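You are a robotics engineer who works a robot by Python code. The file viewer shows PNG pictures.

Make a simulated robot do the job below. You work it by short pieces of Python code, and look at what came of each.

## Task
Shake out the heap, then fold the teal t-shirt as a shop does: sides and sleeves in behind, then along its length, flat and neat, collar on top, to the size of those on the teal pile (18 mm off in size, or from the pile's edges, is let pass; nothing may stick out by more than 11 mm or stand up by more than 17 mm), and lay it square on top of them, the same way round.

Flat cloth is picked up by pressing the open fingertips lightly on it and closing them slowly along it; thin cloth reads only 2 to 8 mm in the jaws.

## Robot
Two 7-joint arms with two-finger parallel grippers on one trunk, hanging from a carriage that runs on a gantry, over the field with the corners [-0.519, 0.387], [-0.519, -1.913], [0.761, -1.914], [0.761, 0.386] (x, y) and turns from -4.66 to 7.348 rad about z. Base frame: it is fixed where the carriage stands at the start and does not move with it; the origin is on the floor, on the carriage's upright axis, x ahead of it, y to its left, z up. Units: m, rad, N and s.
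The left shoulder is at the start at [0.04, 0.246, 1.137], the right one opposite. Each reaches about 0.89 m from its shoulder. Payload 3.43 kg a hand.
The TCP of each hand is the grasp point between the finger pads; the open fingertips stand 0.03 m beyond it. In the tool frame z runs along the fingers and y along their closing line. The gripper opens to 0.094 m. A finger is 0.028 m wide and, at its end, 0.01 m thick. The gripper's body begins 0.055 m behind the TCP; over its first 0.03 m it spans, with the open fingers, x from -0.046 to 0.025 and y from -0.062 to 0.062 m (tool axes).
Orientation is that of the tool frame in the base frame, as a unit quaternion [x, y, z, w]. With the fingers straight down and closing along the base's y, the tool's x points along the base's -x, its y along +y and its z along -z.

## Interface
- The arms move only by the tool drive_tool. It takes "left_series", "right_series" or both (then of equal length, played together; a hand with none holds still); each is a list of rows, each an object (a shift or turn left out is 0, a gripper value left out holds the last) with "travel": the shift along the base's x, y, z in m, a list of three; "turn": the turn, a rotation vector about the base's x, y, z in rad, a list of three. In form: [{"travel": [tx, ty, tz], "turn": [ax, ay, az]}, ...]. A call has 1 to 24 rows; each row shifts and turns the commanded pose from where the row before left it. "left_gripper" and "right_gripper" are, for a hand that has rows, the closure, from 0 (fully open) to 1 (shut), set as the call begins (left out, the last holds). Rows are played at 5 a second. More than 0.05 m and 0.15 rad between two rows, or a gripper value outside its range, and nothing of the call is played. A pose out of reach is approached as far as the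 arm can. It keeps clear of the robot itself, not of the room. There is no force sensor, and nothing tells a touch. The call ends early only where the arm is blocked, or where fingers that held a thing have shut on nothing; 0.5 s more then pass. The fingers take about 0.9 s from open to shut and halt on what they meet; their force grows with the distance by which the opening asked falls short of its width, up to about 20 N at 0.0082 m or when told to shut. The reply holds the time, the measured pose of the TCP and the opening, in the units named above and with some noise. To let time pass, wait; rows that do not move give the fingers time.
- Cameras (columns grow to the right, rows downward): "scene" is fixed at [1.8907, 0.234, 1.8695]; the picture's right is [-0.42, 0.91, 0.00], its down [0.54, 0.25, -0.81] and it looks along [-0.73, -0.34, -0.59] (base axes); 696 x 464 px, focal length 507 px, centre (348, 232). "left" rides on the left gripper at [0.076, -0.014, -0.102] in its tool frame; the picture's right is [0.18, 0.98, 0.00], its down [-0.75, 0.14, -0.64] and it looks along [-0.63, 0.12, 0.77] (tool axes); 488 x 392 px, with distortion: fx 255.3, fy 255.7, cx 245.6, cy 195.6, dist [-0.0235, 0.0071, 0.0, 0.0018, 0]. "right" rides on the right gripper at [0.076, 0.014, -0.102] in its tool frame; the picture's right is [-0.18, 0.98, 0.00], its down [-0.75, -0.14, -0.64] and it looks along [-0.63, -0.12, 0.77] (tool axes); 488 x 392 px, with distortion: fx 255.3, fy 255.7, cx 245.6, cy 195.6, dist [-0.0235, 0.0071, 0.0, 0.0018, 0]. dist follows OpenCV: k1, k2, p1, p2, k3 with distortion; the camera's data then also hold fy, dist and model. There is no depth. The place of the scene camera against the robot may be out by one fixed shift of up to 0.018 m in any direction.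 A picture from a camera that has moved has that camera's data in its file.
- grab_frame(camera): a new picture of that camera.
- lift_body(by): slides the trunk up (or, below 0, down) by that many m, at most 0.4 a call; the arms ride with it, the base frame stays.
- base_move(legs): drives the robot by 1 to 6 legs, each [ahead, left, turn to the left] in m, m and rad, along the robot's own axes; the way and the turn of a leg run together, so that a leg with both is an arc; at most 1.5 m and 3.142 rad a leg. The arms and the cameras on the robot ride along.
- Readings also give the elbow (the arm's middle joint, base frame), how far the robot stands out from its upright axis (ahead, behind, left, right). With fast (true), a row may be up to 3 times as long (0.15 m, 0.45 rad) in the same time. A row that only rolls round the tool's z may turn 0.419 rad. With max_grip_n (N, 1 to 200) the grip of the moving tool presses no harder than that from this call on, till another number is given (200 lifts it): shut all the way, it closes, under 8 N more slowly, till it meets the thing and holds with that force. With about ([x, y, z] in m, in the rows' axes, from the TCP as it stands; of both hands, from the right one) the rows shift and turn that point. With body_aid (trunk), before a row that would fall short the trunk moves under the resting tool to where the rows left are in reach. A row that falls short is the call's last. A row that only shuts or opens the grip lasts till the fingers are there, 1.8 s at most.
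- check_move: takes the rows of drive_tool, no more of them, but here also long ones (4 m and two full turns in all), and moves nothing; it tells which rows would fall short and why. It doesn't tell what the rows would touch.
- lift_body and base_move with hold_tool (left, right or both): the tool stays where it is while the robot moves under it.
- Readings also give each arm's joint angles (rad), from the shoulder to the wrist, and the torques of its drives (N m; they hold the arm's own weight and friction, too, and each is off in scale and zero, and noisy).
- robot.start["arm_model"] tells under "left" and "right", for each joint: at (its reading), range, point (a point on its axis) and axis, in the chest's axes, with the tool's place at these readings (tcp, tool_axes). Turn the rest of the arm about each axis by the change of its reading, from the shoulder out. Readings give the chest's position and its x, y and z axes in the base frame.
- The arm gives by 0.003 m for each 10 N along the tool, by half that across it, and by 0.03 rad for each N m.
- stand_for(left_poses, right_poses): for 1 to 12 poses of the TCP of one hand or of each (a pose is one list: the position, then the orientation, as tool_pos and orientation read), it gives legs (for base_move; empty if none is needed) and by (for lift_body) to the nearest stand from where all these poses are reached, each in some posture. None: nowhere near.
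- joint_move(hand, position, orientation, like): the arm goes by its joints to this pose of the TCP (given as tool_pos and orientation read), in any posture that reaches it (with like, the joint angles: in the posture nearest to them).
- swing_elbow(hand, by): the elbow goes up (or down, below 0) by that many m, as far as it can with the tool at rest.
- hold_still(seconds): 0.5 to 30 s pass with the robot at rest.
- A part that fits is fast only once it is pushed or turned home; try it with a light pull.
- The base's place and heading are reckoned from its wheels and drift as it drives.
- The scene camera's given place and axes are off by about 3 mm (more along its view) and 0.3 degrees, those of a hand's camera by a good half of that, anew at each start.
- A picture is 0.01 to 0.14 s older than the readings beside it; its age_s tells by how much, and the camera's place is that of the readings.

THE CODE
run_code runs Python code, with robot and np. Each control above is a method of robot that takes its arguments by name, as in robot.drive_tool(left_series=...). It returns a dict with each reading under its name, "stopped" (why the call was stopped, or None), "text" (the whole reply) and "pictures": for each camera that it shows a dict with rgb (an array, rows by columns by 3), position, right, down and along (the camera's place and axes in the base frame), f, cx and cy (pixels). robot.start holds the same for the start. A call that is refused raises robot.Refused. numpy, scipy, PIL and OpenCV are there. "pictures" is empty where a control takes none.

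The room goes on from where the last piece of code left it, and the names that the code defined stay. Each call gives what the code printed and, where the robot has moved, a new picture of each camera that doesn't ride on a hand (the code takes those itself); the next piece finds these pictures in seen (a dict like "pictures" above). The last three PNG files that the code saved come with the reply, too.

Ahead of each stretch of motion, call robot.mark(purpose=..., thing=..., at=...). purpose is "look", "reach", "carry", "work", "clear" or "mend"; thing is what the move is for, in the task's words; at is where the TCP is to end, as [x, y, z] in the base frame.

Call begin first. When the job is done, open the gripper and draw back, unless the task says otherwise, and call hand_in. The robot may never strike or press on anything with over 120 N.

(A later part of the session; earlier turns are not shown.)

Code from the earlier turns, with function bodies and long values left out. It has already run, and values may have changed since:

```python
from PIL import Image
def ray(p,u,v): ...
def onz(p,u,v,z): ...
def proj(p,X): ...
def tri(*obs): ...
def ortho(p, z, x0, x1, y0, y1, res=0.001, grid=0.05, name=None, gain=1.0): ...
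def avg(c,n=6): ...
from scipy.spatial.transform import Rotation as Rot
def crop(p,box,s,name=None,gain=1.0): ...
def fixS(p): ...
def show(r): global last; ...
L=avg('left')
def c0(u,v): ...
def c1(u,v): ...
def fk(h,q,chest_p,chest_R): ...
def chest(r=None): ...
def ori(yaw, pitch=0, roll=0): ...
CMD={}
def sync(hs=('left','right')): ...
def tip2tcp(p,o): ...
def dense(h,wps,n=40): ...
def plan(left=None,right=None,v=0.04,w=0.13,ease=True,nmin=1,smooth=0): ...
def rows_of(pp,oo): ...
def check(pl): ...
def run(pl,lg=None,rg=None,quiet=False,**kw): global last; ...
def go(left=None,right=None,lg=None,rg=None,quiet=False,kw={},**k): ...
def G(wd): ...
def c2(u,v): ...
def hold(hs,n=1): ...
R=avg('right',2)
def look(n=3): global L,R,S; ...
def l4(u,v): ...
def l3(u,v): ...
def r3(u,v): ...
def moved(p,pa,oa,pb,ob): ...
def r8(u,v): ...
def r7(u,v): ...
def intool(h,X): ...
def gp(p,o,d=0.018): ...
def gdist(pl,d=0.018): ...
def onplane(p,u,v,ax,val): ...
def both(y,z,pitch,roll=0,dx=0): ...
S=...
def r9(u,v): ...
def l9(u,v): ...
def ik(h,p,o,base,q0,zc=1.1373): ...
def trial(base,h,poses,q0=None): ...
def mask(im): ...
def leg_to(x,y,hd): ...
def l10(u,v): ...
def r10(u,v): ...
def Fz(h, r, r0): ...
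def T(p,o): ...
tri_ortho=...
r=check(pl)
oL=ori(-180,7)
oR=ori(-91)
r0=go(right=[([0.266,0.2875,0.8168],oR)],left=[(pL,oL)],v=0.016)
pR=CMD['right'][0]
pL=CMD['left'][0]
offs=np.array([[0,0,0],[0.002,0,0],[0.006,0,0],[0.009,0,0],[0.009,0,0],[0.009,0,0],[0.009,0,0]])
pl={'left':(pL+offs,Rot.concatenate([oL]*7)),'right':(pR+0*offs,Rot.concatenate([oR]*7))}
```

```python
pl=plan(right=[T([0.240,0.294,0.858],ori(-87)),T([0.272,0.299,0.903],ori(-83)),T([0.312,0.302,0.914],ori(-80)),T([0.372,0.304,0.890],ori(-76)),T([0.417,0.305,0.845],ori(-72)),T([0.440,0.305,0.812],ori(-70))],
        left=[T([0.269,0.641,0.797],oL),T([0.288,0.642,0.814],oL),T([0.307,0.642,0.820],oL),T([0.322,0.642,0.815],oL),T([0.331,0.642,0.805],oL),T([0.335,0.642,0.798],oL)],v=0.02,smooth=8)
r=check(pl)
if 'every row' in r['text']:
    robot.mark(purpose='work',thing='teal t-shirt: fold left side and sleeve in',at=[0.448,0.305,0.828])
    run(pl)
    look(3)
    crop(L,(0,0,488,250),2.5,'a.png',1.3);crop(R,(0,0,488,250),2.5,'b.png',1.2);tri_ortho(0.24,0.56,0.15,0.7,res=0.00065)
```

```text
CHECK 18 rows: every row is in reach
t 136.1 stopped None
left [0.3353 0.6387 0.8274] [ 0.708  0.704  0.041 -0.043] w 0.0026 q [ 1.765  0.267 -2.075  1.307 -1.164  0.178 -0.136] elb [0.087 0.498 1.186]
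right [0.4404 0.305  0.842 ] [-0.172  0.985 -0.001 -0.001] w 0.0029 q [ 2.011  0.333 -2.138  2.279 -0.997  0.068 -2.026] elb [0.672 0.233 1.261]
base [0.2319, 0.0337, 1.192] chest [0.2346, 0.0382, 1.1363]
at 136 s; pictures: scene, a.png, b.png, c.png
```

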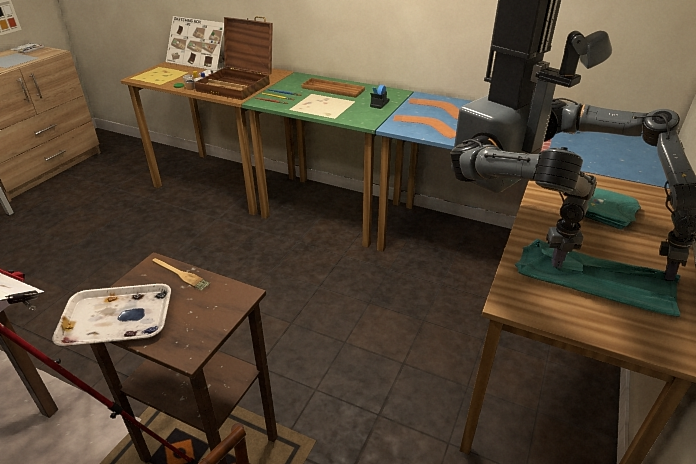

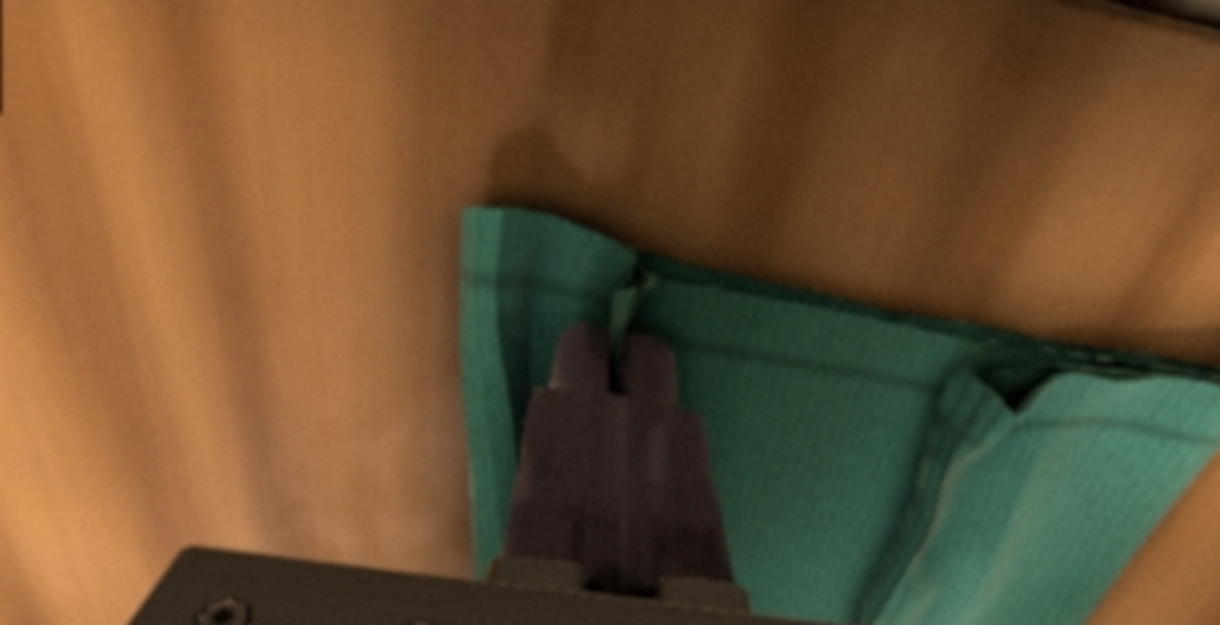

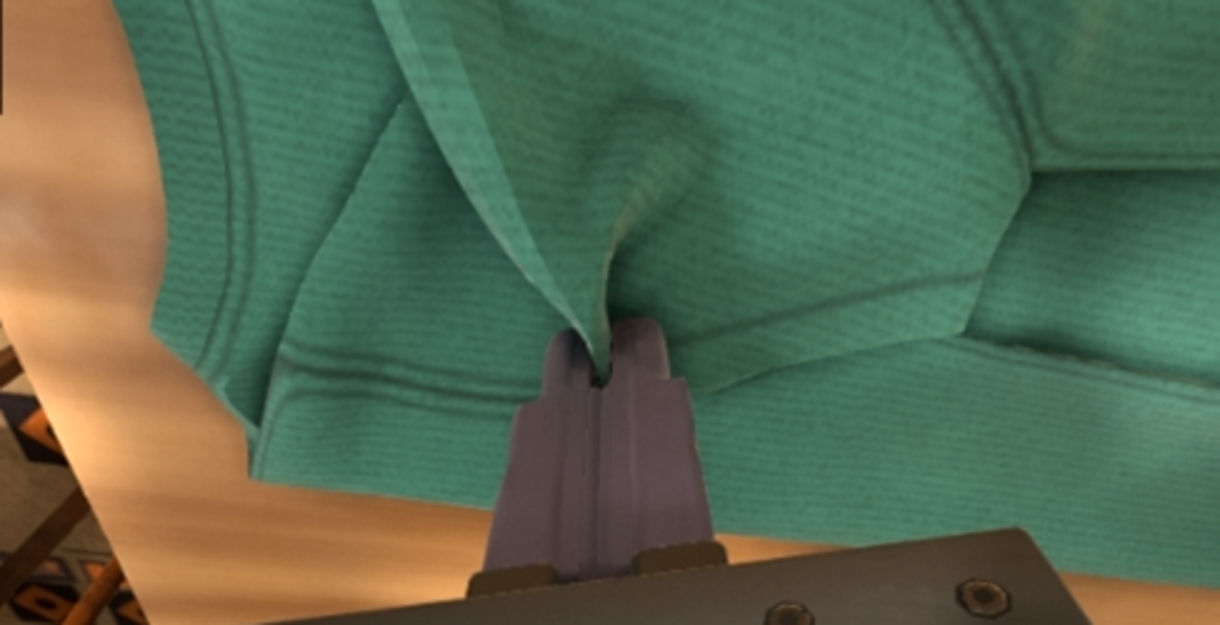

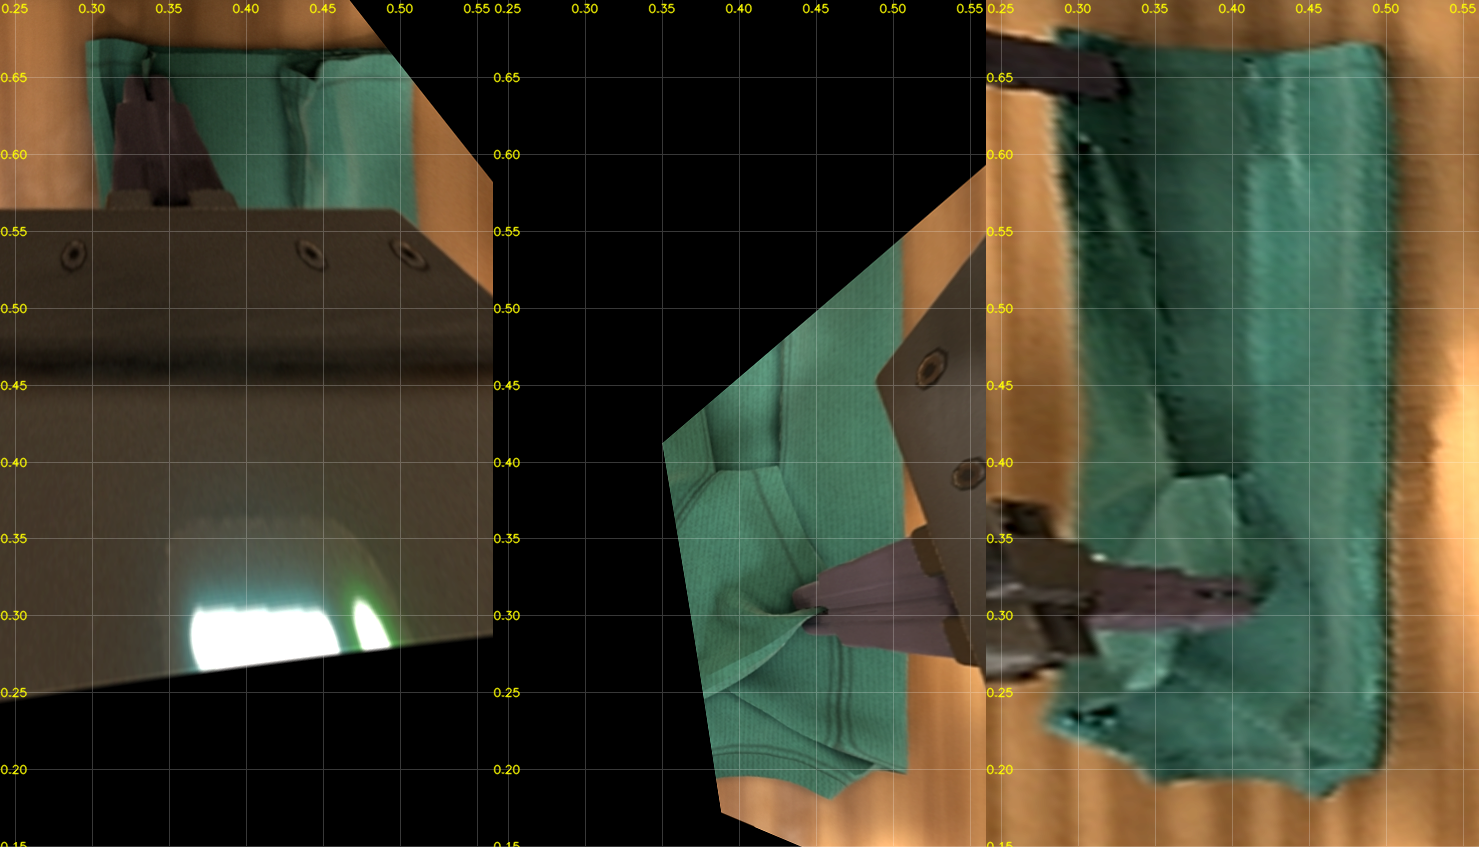

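```python
S=fixS(avg('scene',8))
crop(S,(508,228,600,295),12,'a.png',1.8)
ortho(R,0.79,0.33,0.53,0.16,0.45,res=0.0003,name='b.png',gain=1.2)
```

```text
at 136 s; pictures: a.png, b.png
```

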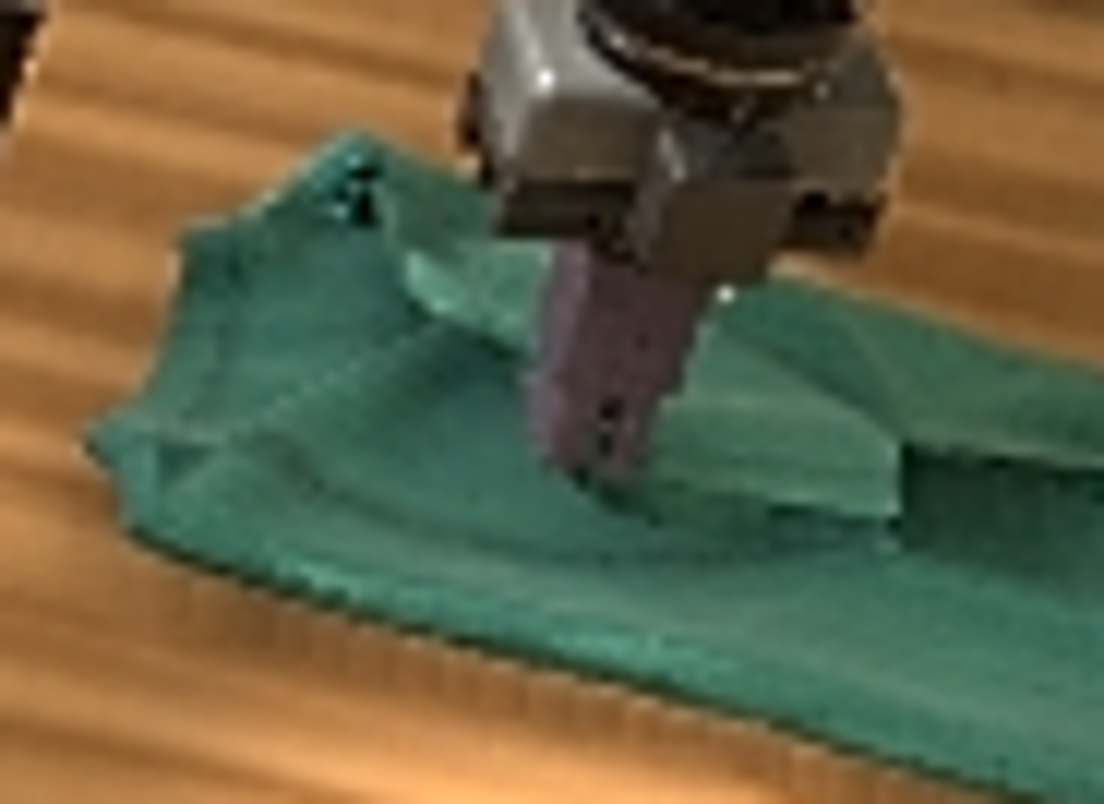

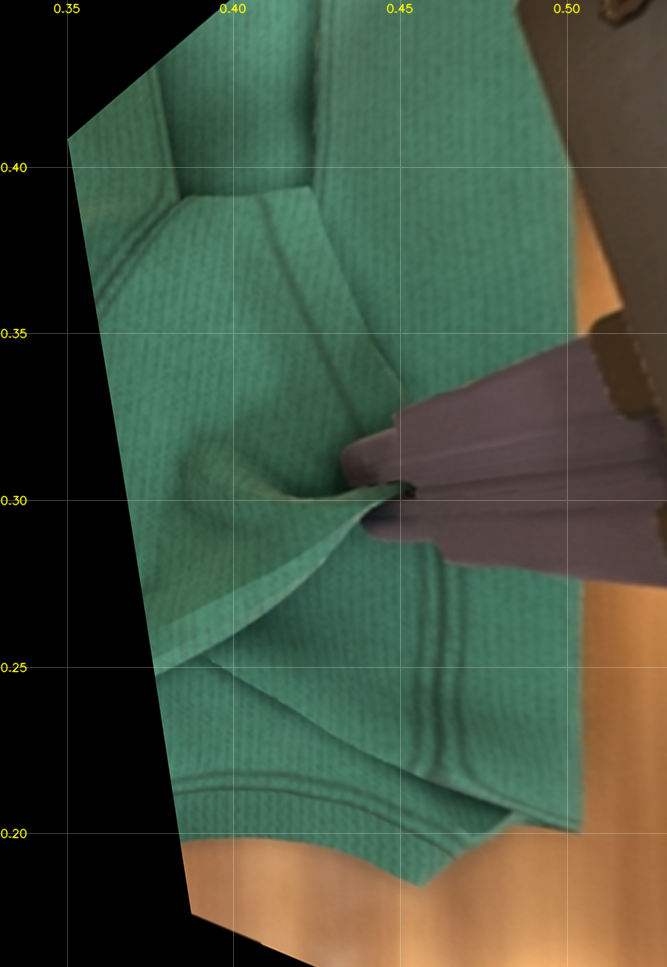

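```python
go(right=[T([0.452,0.311,0.812],ori(-68)),T([0.460,0.315,0.802],ori(-67))],left=[T([0.351,0.642,0.800],oL),T([0.361,0.642,0.794],oL)],v=0.008)
look(4)
crop(S,(508,228,696,330),6,'a.png',1.8);tri_ortho(0.24,0.56,0.15,0.7,res=0.00065,z=0.788)
```

```text
t 137.5 stopped None
left [0.361  0.6392 0.8242] [ 0.708  0.704  0.041 -0.043] w 0.0026 q [ 1.742  0.187 -2.073  1.21  -1.168  0.202 -0.145] elb [0.114 0.492 1.179]
right [0.4605 0.3151 0.8317] [-0.199  0.98  -0.001 -0.002] w 0.0029 q [ 1.998  0.374 -2.183  2.241 -0.983  0.058 -2.164] elb [0.684 0.227 1.255]
base [0.2319, 0.0337, 1.192] chest [0.2346, 0.0382, 1.1363]
at 138 s; pictures: scene, a.png, c.png
```

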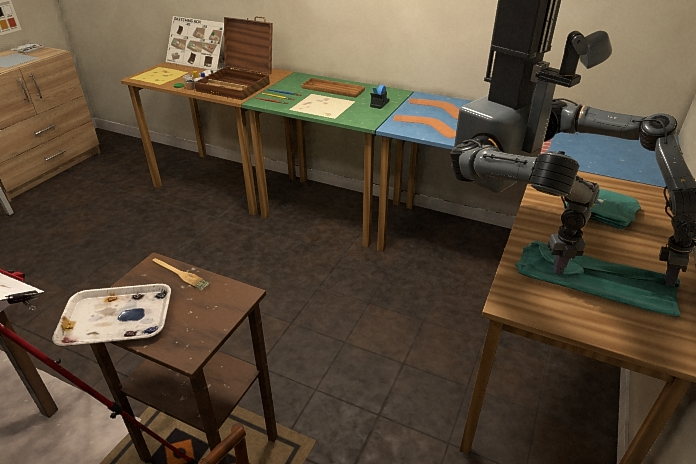

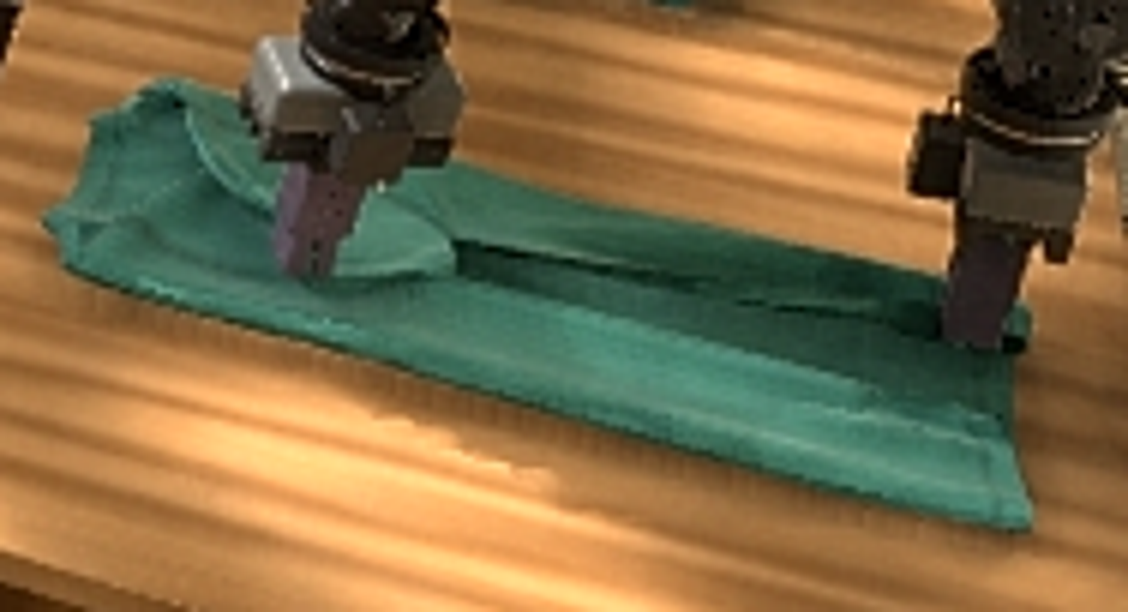

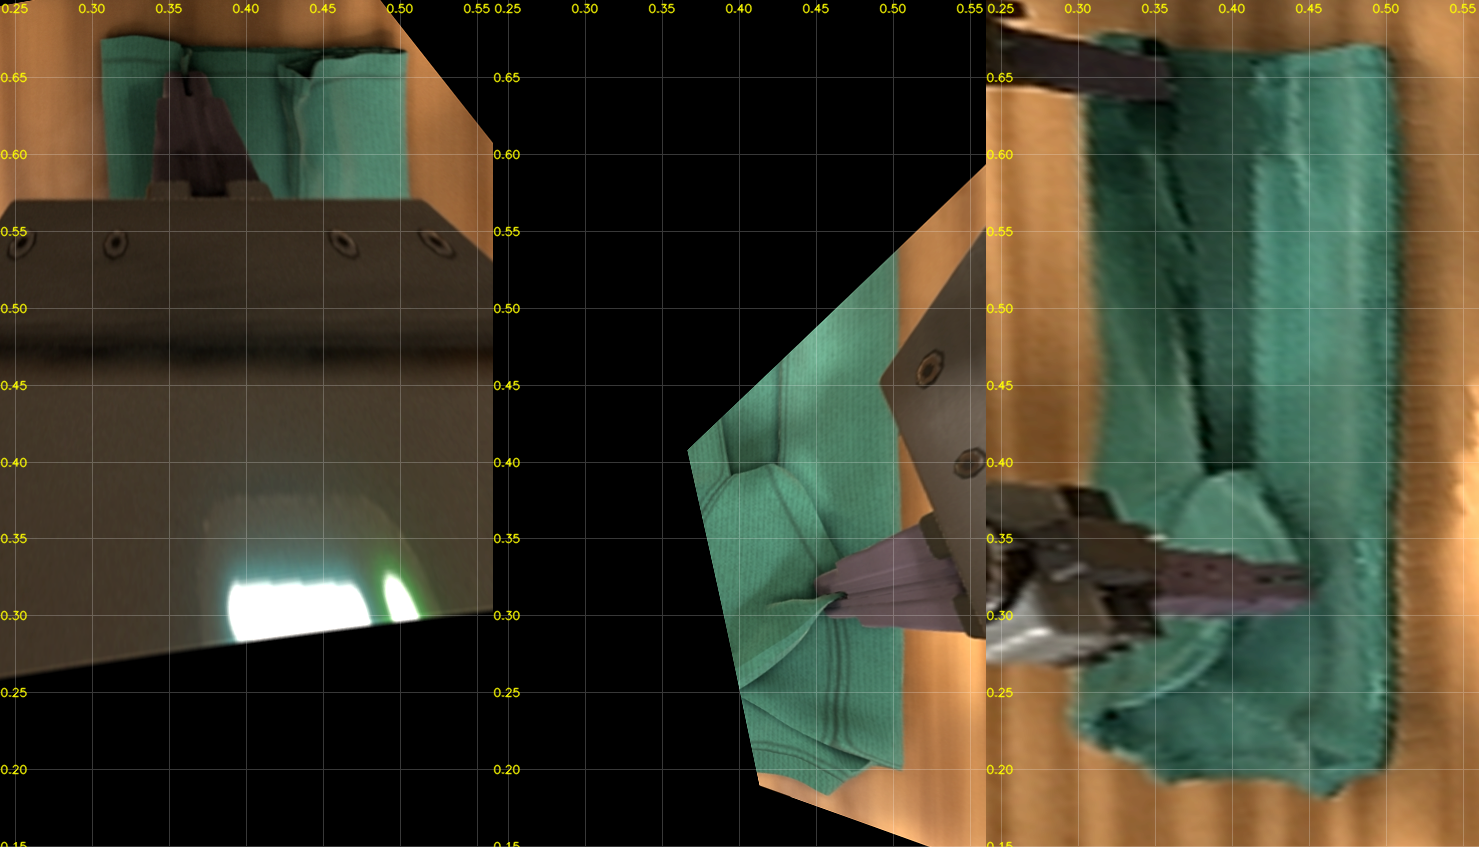

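```python
go(right=[T([0.464,0.326,0.799],ori(-63))],left=[T([0.366,0.642,0.793],oL)],v=0.006,quiet=True)
look(4)
crop(S,(508,228,696,330),6,'a.png',1.8);tri_ortho(0.24,0.56,0.15,0.7,res=0.00065,z=0.788)
```

```text
at 139 s; pictures: scene, a.png, c.png
```

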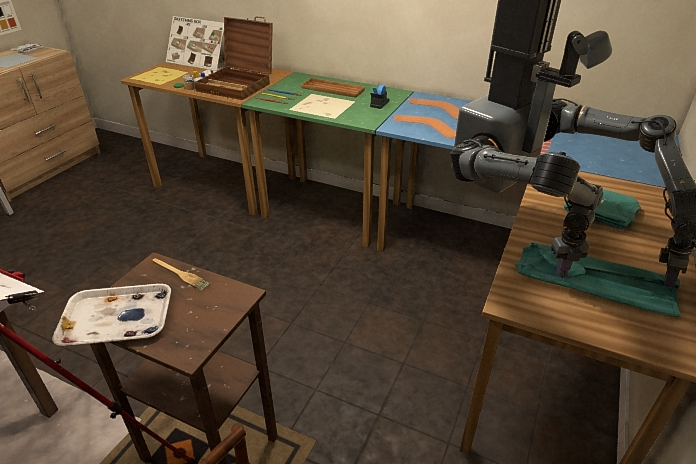

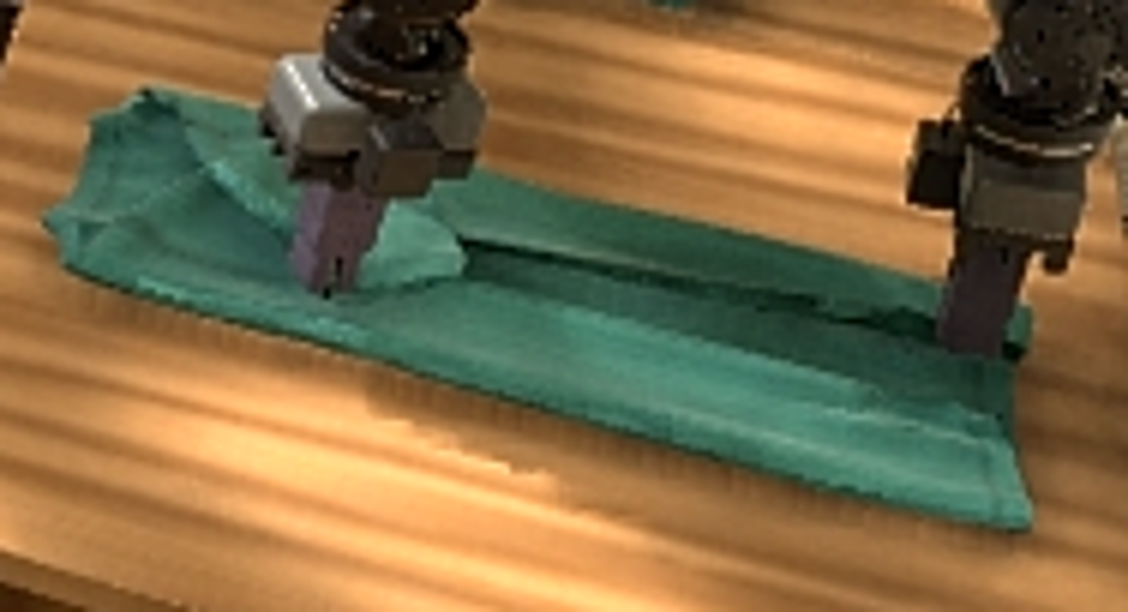

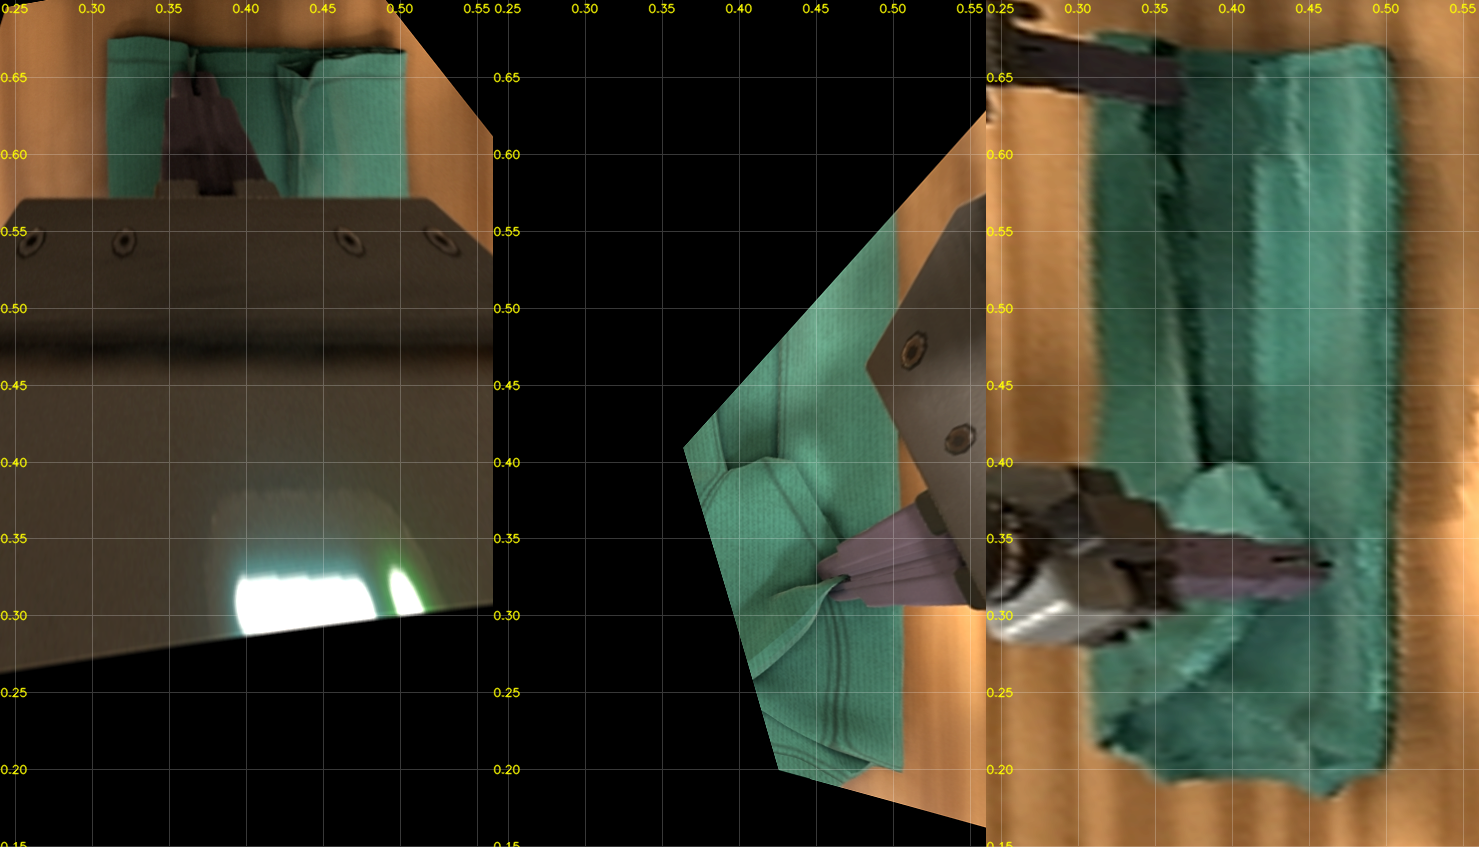

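```python
robot.mark(purpose='clear',thing='teal t-shirt',at=[0.47,0.28,0.90])
run(hold(['left','right']),lg=G(0.034),rg=G(0.036),quiet=True)
oR=ori(-63)
pl=plan(right=[T([0.477,0.300,0.7975],oR),T([0.484,0.287,0.801],oR),T([0.48,0.28,0.89],ori(-75))],left=[T([0.394,0.642,0.792],oL),T([0.404,0.642,0.799],oL),T([0.395,0.60,0.89],ori(-180,10))],v=0.016)
r=check(pl)
if 'every row' in r['text']:
    run(pl)
    look(4)
    crop(L,(0,0,488,250),2.5,'a.png',1.3);crop(R,(0,0,488,250),2.5,'b.png',1.2);tri_ortho(0.24,0.56,0.15,0.7,res=0.00065,z=0.788)
```

```text
CHECK 11 rows: every row is in reach
t 142.3 stopped None
left [0.3953 0.5946 0.9202] [ 0.704  0.704  0.062 -0.062] w 0.0345 q [ 1.946  0.138 -2.032  1.379 -1.248  0.267  0.038] elb [0.124 0.472 1.248]
right [0.4802 0.2805 0.9199] [-0.132  0.991 -0.001  0.   ] w 0.0359 q [ 2.236  0.538 -2.091  2.424 -1.056  0.265 -1.986] elb [0.711 0.158 1.312]
base [0.2319, 0.0337, 1.192] chest [0.2346, 0.0382, 1.1362]
at 142 s; pictures: scene, a.png, b.png, c.png
```

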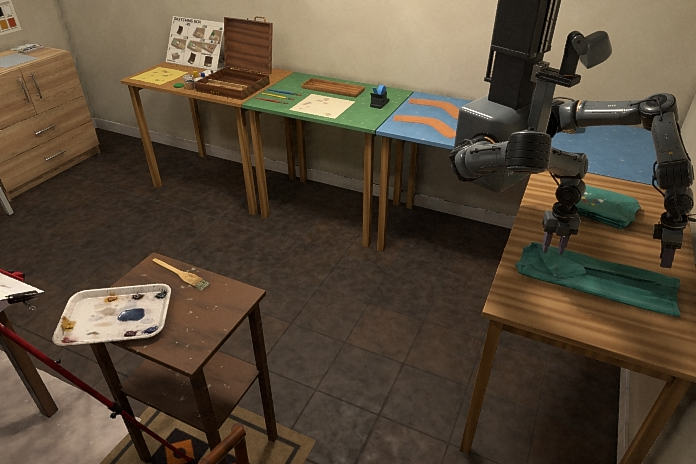

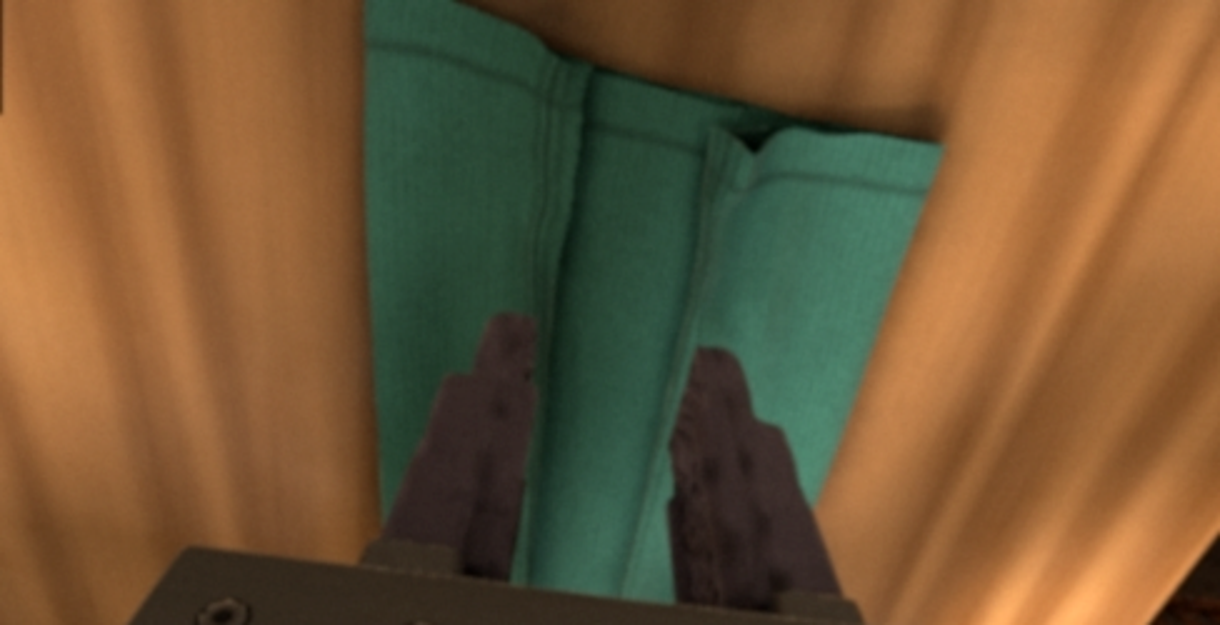

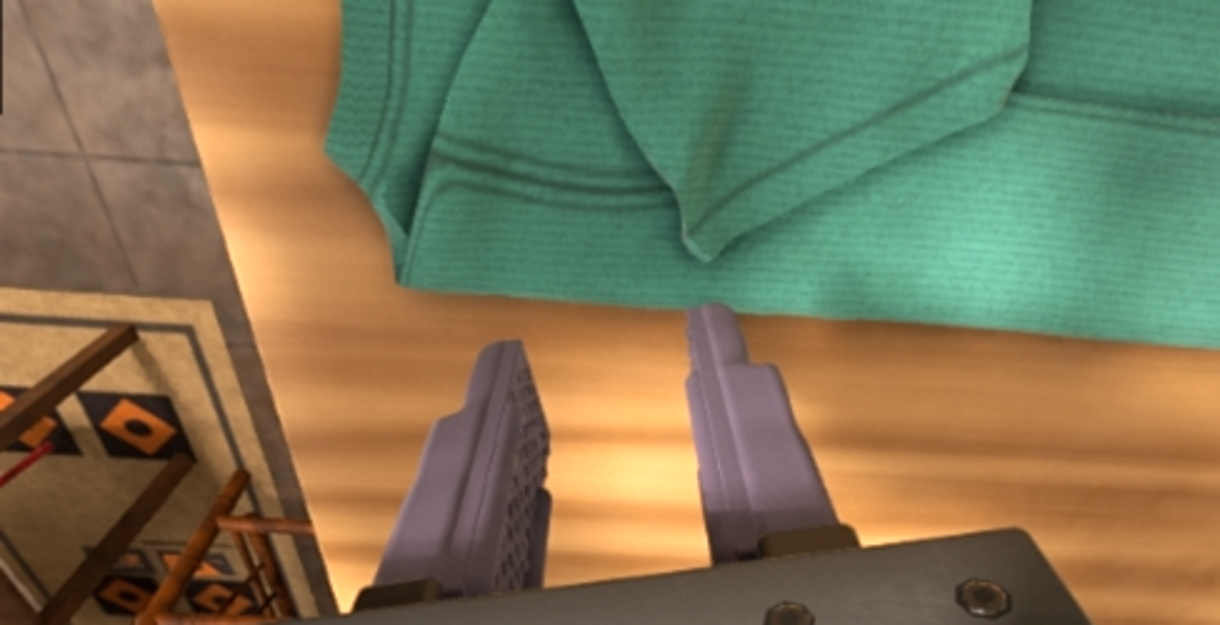

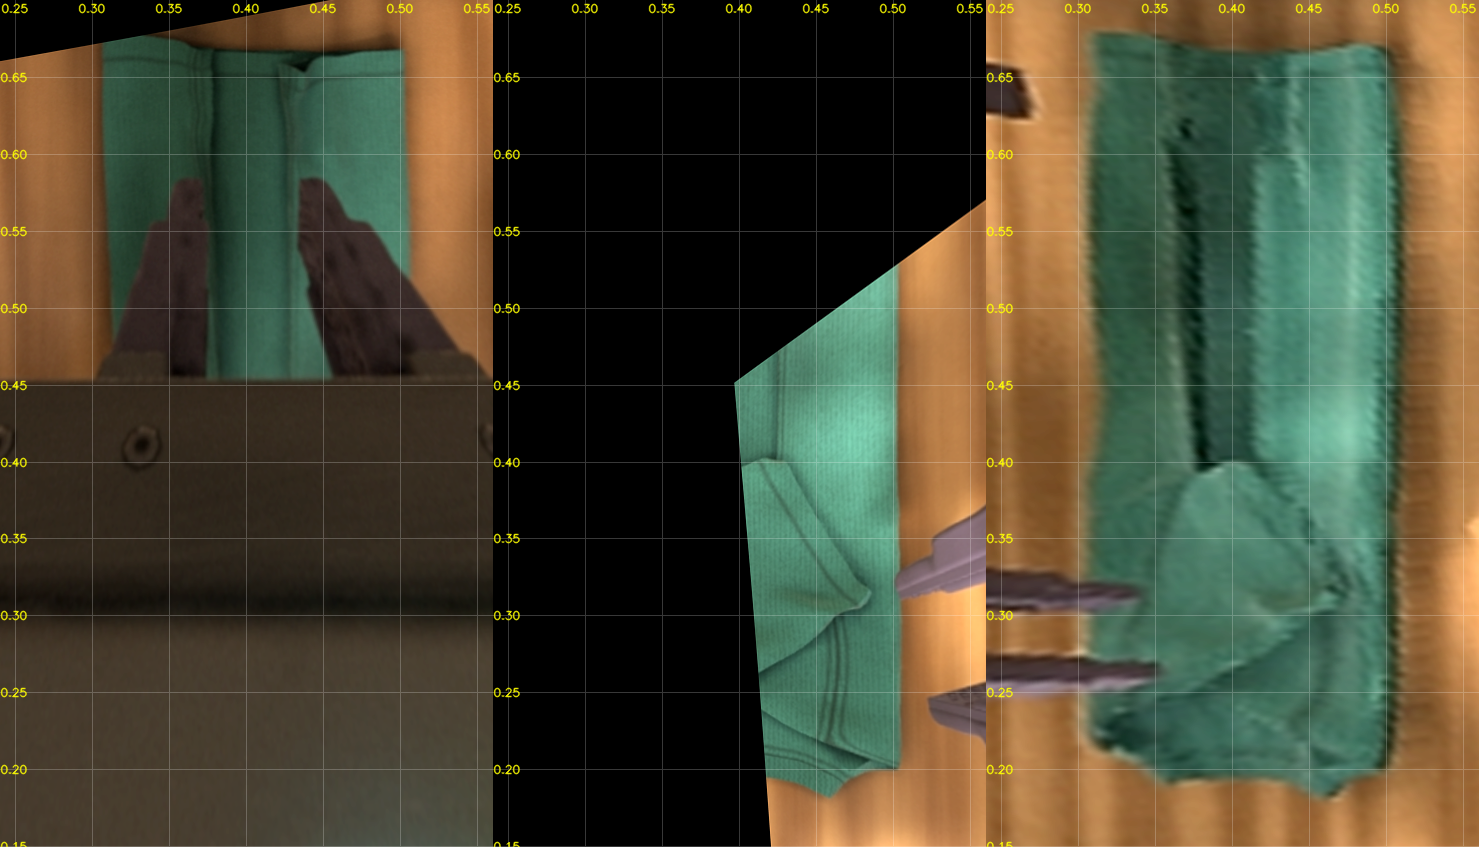

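```python
print('edge',onz(R,155/2.5,2,0.779),onz(R,330/2.5,620/2.5,0.779))
def RX(a):return Rot.from_euler('x',a,degrees=True)
# cameras outward; lean>0 points the fingers toward +y; tilt>0 moves the wrists apart
def oL_(lean,tilt=6):return RX(lean)*ori(-90,-tilt)
def oR_(lean,tilt=6):return RX(lean)*ori(-270,-tilt)
print(oL_(0).apply([0,0,1]),oR_(0).apply([0,0,1]),oL_(30).apply([0,0,1]))
B=(0.41,-0.07,90)
qL=trial(B,'left',[([0.33,0.5,0.93],ori(-160)),([0.33,0.3,0.93],ori(-120)),([0.338,0.21,0.815],oL_(5)),([0.338,0.4,0.95],oL_(0)),([0.335,0.55,0.815],oL_(-5))])
qR=trial(B,'right',[([0.52,0.2,0.93],ori(-60)),([0.52,0.25,0.93],ori(-160)),([0.483,0.2,0.815],oR_(5)),([0.483,0.4,0.95],oR_(0)),([0.48,0.55,0.815],oR_(-5))])
```

```text
edge [0.4233 0.1347 0.779 ] [0.7208 0.1286 0.779 ]
[ 0.1045  0.     -0.9945] [-0.1045 -0.     -0.9945] [ 0.1045  0.4973 -0.8613]
left [0.33 0.5  0.93] e0.000 [ 1.95  0.18 -2.04  1.3  -1.28  0.46 -0.12] elb [0.13 0.29 1.25]
left [0.33 0.3  0.93] e0.000 [ 1.98  0.43 -1.82  2.15 -1.31  0.27  1.18] elb [0.05 0.27 1.26]
left [0.338 0.21  0.815] e0.000 [ 1.71  0.39 -1.94  2.4  -1.2  -0.27  1.95] elb [0.06 0.29 1.17]
left [0.338 0.4   0.95 ] e0.000 [ 1.95  0.42 -1.82  1.8  -1.29  0.33  1.39] elb [0.05 0.27 1.25]
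left [0.335 0.55  0.815] e0.000 [ 1.72  0.   -2.29  0.88 -1.02  0.69  1.  ] elb [0.19 0.31 1.17]
right [0.52 0.2  0.93] e0.053 [ 1.85  0.52 -1.59  2.49 -1.45  0.26 -1.68] elb [0.8  0.27 1.22]
right [0.52 0.25 0.93] e0.000 [ 1.86  0.55 -1.65  2.36 -1.45  0.23 -0.11] elb [0.81 0.26 1.22]
right [0.483 0.2   0.815] e0.000 [ 1.54  0.42 -1.79  2.42 -1.38 -0.31  1.97] elb [0.77 0.29 1.12]
right [0.483 0.4   0.95 ] e0.000 [ 1.82  0.44 -1.65  1.77 -1.45  0.25  1.35] elb [0.77 0.28 1.21]
right [0.48  0.55  0.815] e0.000 [ 1.67 -0.01 -2.18  0.8  -1.14  0.63  0.9 ] elb [0.63 0.31 1.15]
at 142 s; pictures: none, as the robot has not moved
```

```python
robot.mark(purpose='reach',thing='shoulders of the teal t-shirt',at=[0.483,0.21,0.88])
r=robot.base_move(legs=[leg_to(0.408,-0.074,90)]);show(r);sync()
pl=plan(left=[T([0.325,0.40,0.895],ori(-135,3)),T([0.325,0.29,0.885],ori(-110,-3)),T([0.338,0.216,0.845],oL_(4,5))],
        right=[T([0.535,0.25,0.895],ori(-130)),T([0.52,0.235,0.885],ori(-205,-2)),T([0.483,0.208,0.845],oR_(4,5))],v=0.045,w=0.148,ease=False)
r=check(pl)
if 'every row' in r['text']:
    run(pl,lg=G(0.034),rg=G(0.034))
    look(4);S13,L13,R13=S,L,R
    crop(L,(0,0,488,250),2.5,'a.png',1.3);crop(R,(0,0,488,250),2.5,'b.png',1.2)
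    a=ortho(L,0.784,0.27,0.55,0.1,0.36,res=0.0004,gain=1.3);b=ortho(R,0.784,0.27,0.55,0.1,0.36,res=0.0004,gain=1.2)
    Image.fromarray(np.hstack([a,b])).save('c.png')
```

```text
t 144.2 stopped None
left [0.3511 0.5053 0.9198] [ 0.557  0.826  0.048 -0.072] w 0.0345 q [ 1.944  0.14  -2.032  1.379 -1.248  0.267  0.037] elb [0.145 0.29  1.247]
right [0.5478 0.2451 0.92  ] [-0.319  0.948 -0.001  0.   ] w 0.0359 q [ 2.236  0.538 -2.091  2.424 -1.056  0.265 -1.984] elb [0.807 0.218 1.312]
base [0.4095, -0.071, 1.571] chest [0.4108, -0.0711, 1.1362]
CHECK 26 rows: every row is in reach
t 150.5 stopped None
left [0.3354 0.2144 0.8752] [0.001 0.998 0.036 0.044] w 0.0345 q [ 1.932  0.41  -1.897  2.459 -1.157 -0.026  2.007] elb [0.057 0.274 1.24 ]
right [0.486  0.2049 0.8742] [ 0.998  0.003 -0.045 -0.035] w 0.033 q [ 1.967  0.386 -1.929  2.484 -1.114 -0.031  2.042] elb [0.757 0.273 1.251]
base [0.4099, -0.0712, 1.571] chest [0.4111, -0.0711, 1.1359]
at 150 s; pictures: scene, a.png, b.png, c.png
```

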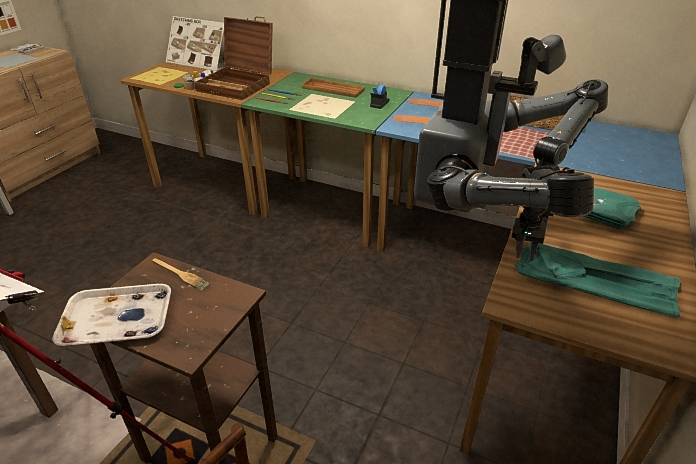

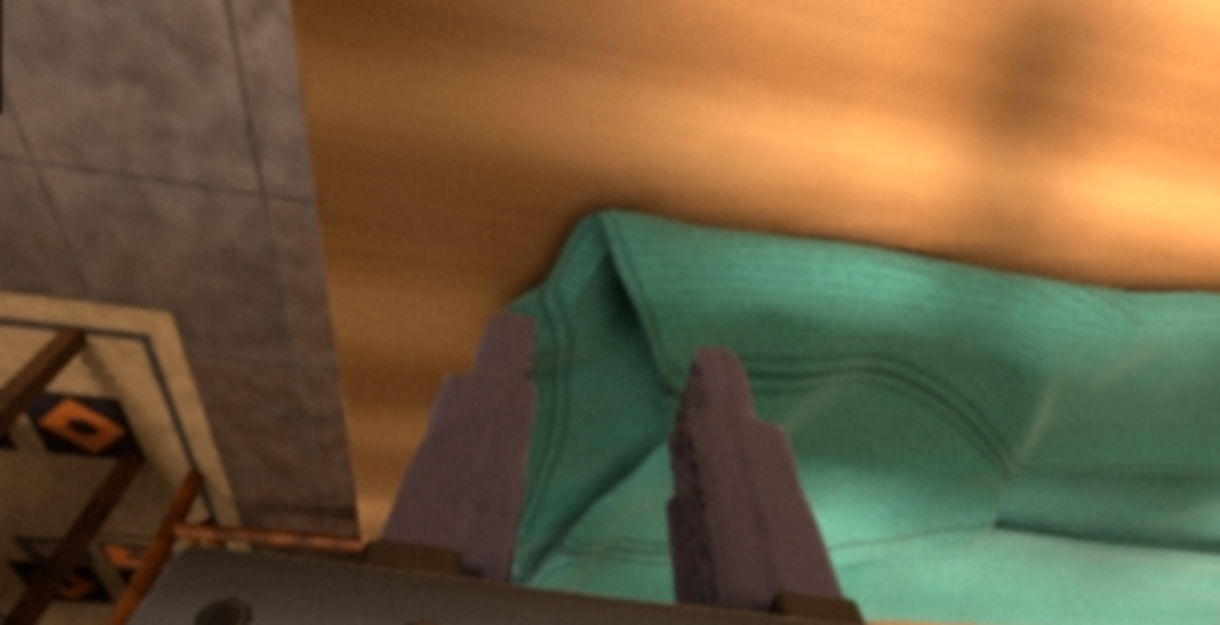

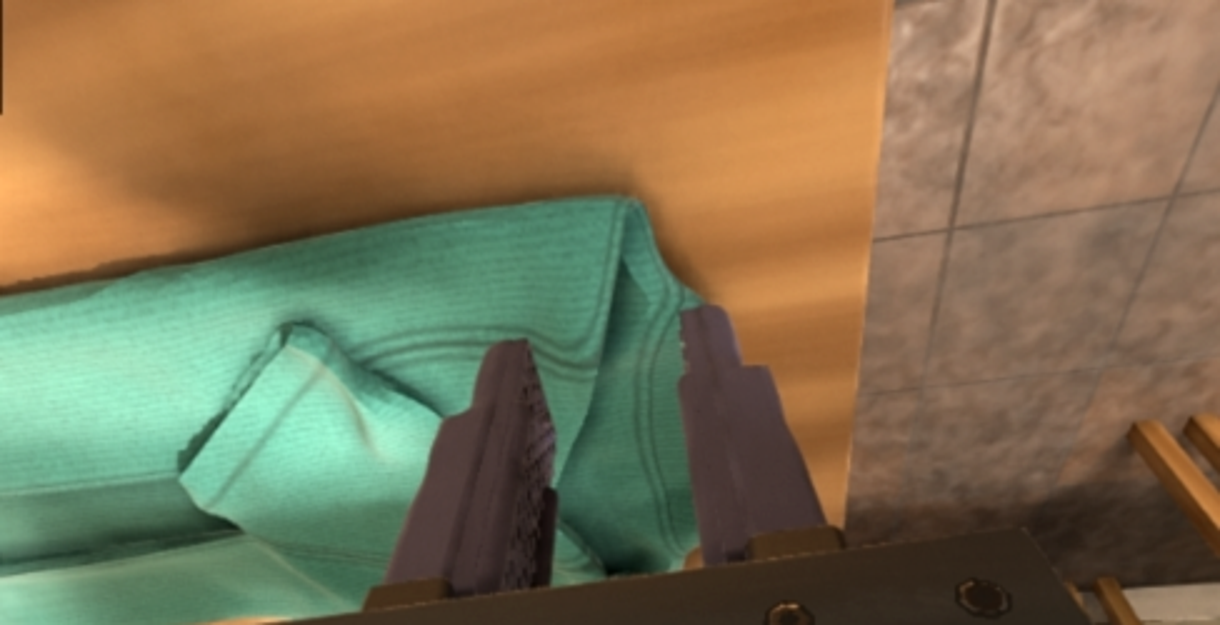

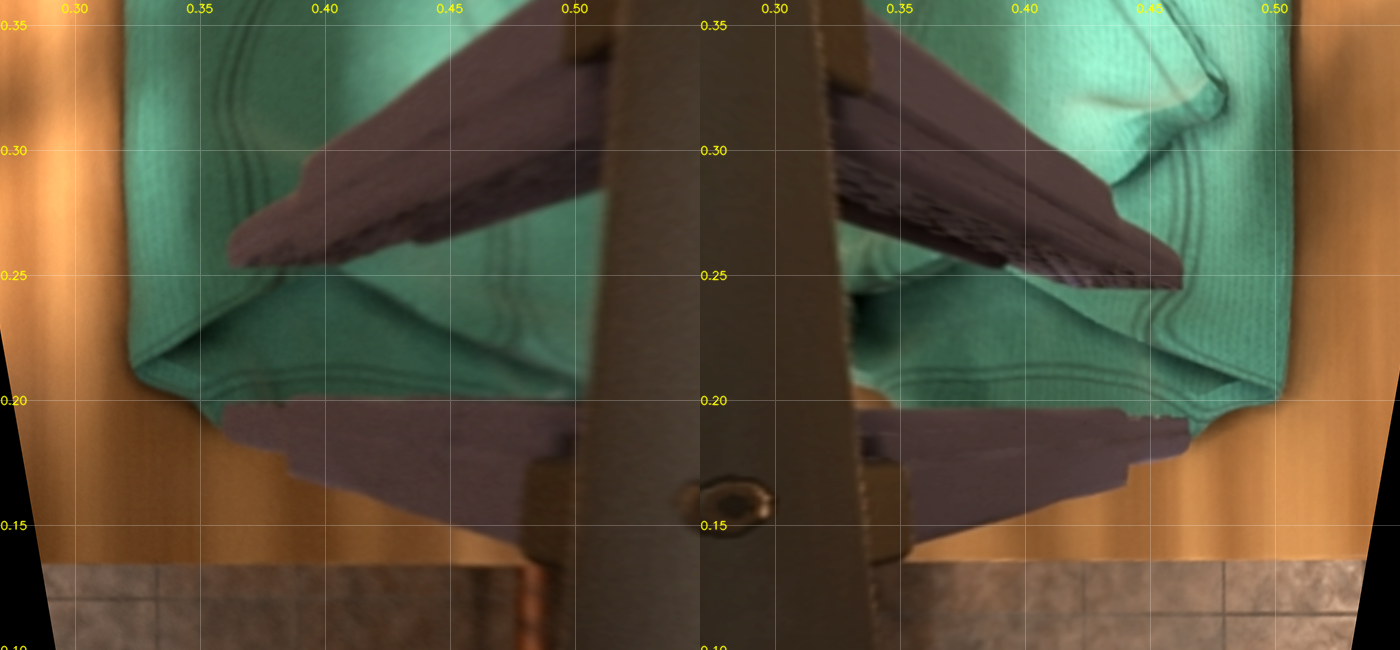

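```python
oL=oL_(4,4);oR=oR_(4,4)
pL=tip2tcp([0.340,0.2045,0.78],oL);pL[2]=0.8108;pR=tip2tcp([0.484,0.199,0.78],oR);pR[2]=0.8108
pl=plan(left=[(pL,oL)],right=[(pR,oR)],v=0.016)
r=check(pl)
if 'every row' in r['text']:
    robot.mark(purpose='reach',thing='shoulders of the teal t-shirt',at=list(pR))
    r0=run(pl,lg=G(0.030),rg=G(0.030))
    print(np.array(r0['left_tool_pos'])-pL,np.array(r0['right_tool_pos'])-pR)
    look(2)
    crop(L,(140,80,350,240),4.5,'a.png',1.3);crop(R,(140,80,350,240),4.5,'b.png',1.2)
```

```text
CHECK 6 rows: every row is in reach
t 153.0 stopped None
left [0.3382 0.2026 0.813 ] [0.001 0.999 0.037 0.037] w 0.0298 q [ 1.785  0.325 -2.018  2.407 -1.129 -0.23   1.998] elb [0.083 0.294 1.194]
right [0.4864 0.1965 0.813 ] [ 0.999  0.002 -0.033 -0.038] w 0.0301 q [ 1.812  0.302 -2.042  2.424 -1.107 -0.232  2.03 ] elb [0.731 0.294 1.203]
base [0.4099, -0.0712, 1.571] chest [0.4114, -0.0709, 1.1371]
[0.0003 0.0002 0.0022] [ 0.0003 -0.0004  0.0022]
at 153 s; pictures: scene, a.png, b.png
```

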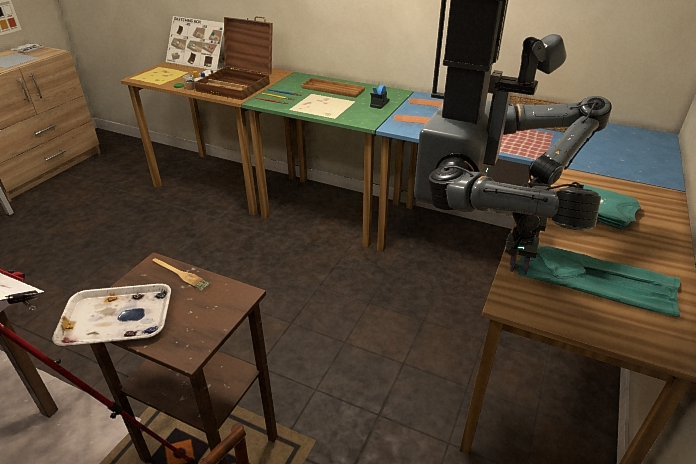

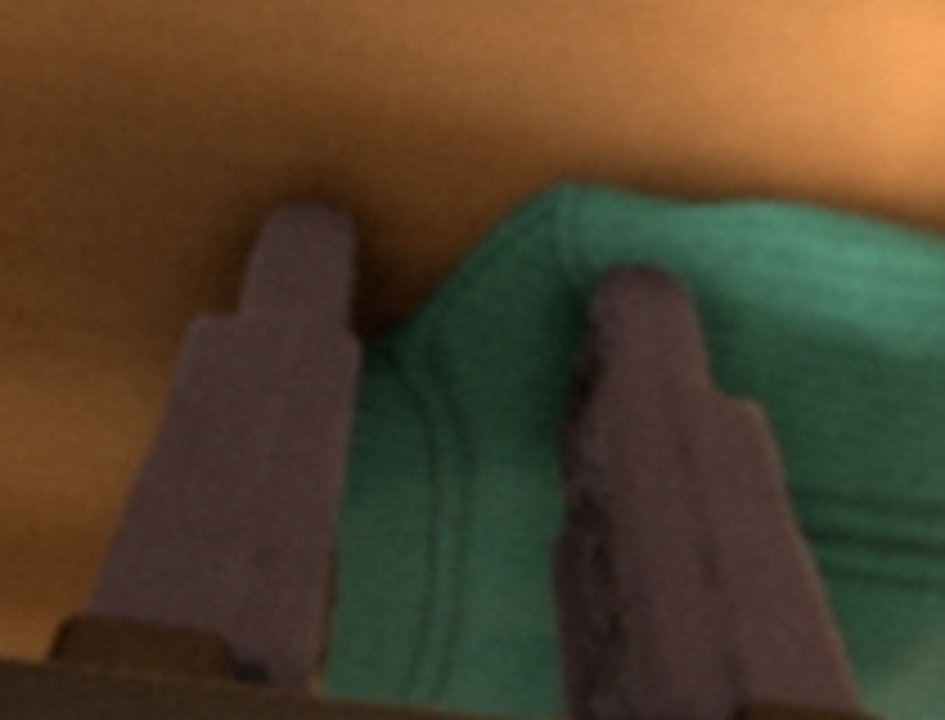

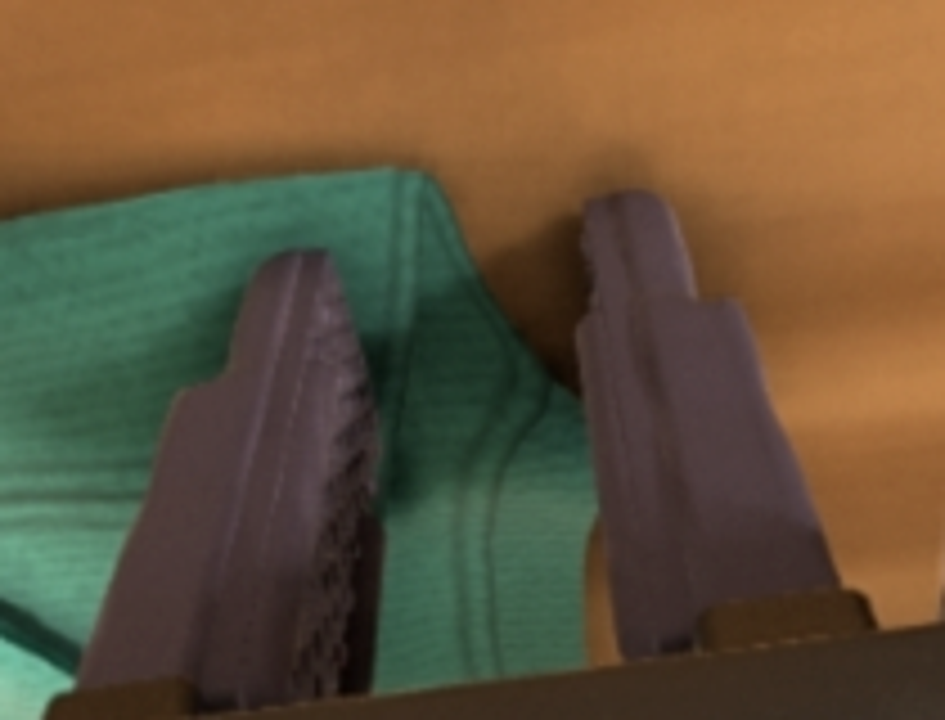

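```python
robot.mark(purpose='work',thing='teal t-shirt: pinch the shoulders',at=list(pR))
go(left=[(pL+[0,0,0.0008],oL)],right=[(pR+[0,0,0.0008],oR)],lg=1.0,rg=1.0,nmin=6)
look(2)
crop(L,(60,40,430,240),3.2,'a.png',1.3);crop(R,(60,40,430,240),3.2,'b.png',1.2)
```

```text
err left [0.0004 0.0028 0.0024] 0.008
  err right [-0.001   0.0014  0.0025] 0.011
t 159.2 stopped None
left [0.3383 0.2052 0.814 ] [0.001 0.999 0.039 0.035] w 0.0026 q [ 1.787  0.323 -2.014  2.403 -1.133 -0.227  1.998] elb [0.084 0.294 1.195]
right [0.4851 0.1983 0.8141] [ 0.999  0.003 -0.034 -0.04 ] w 0.0019 q [ 1.813  0.3   -2.04   2.424 -1.107 -0.234  2.03 ] elb [0.731 0.294 1.203]
base [0.4099, -0.0712, 1.571] chest [0.4111, -0.0702, 1.137]
at 159 s; pictures: scene, a.png, b.png
```

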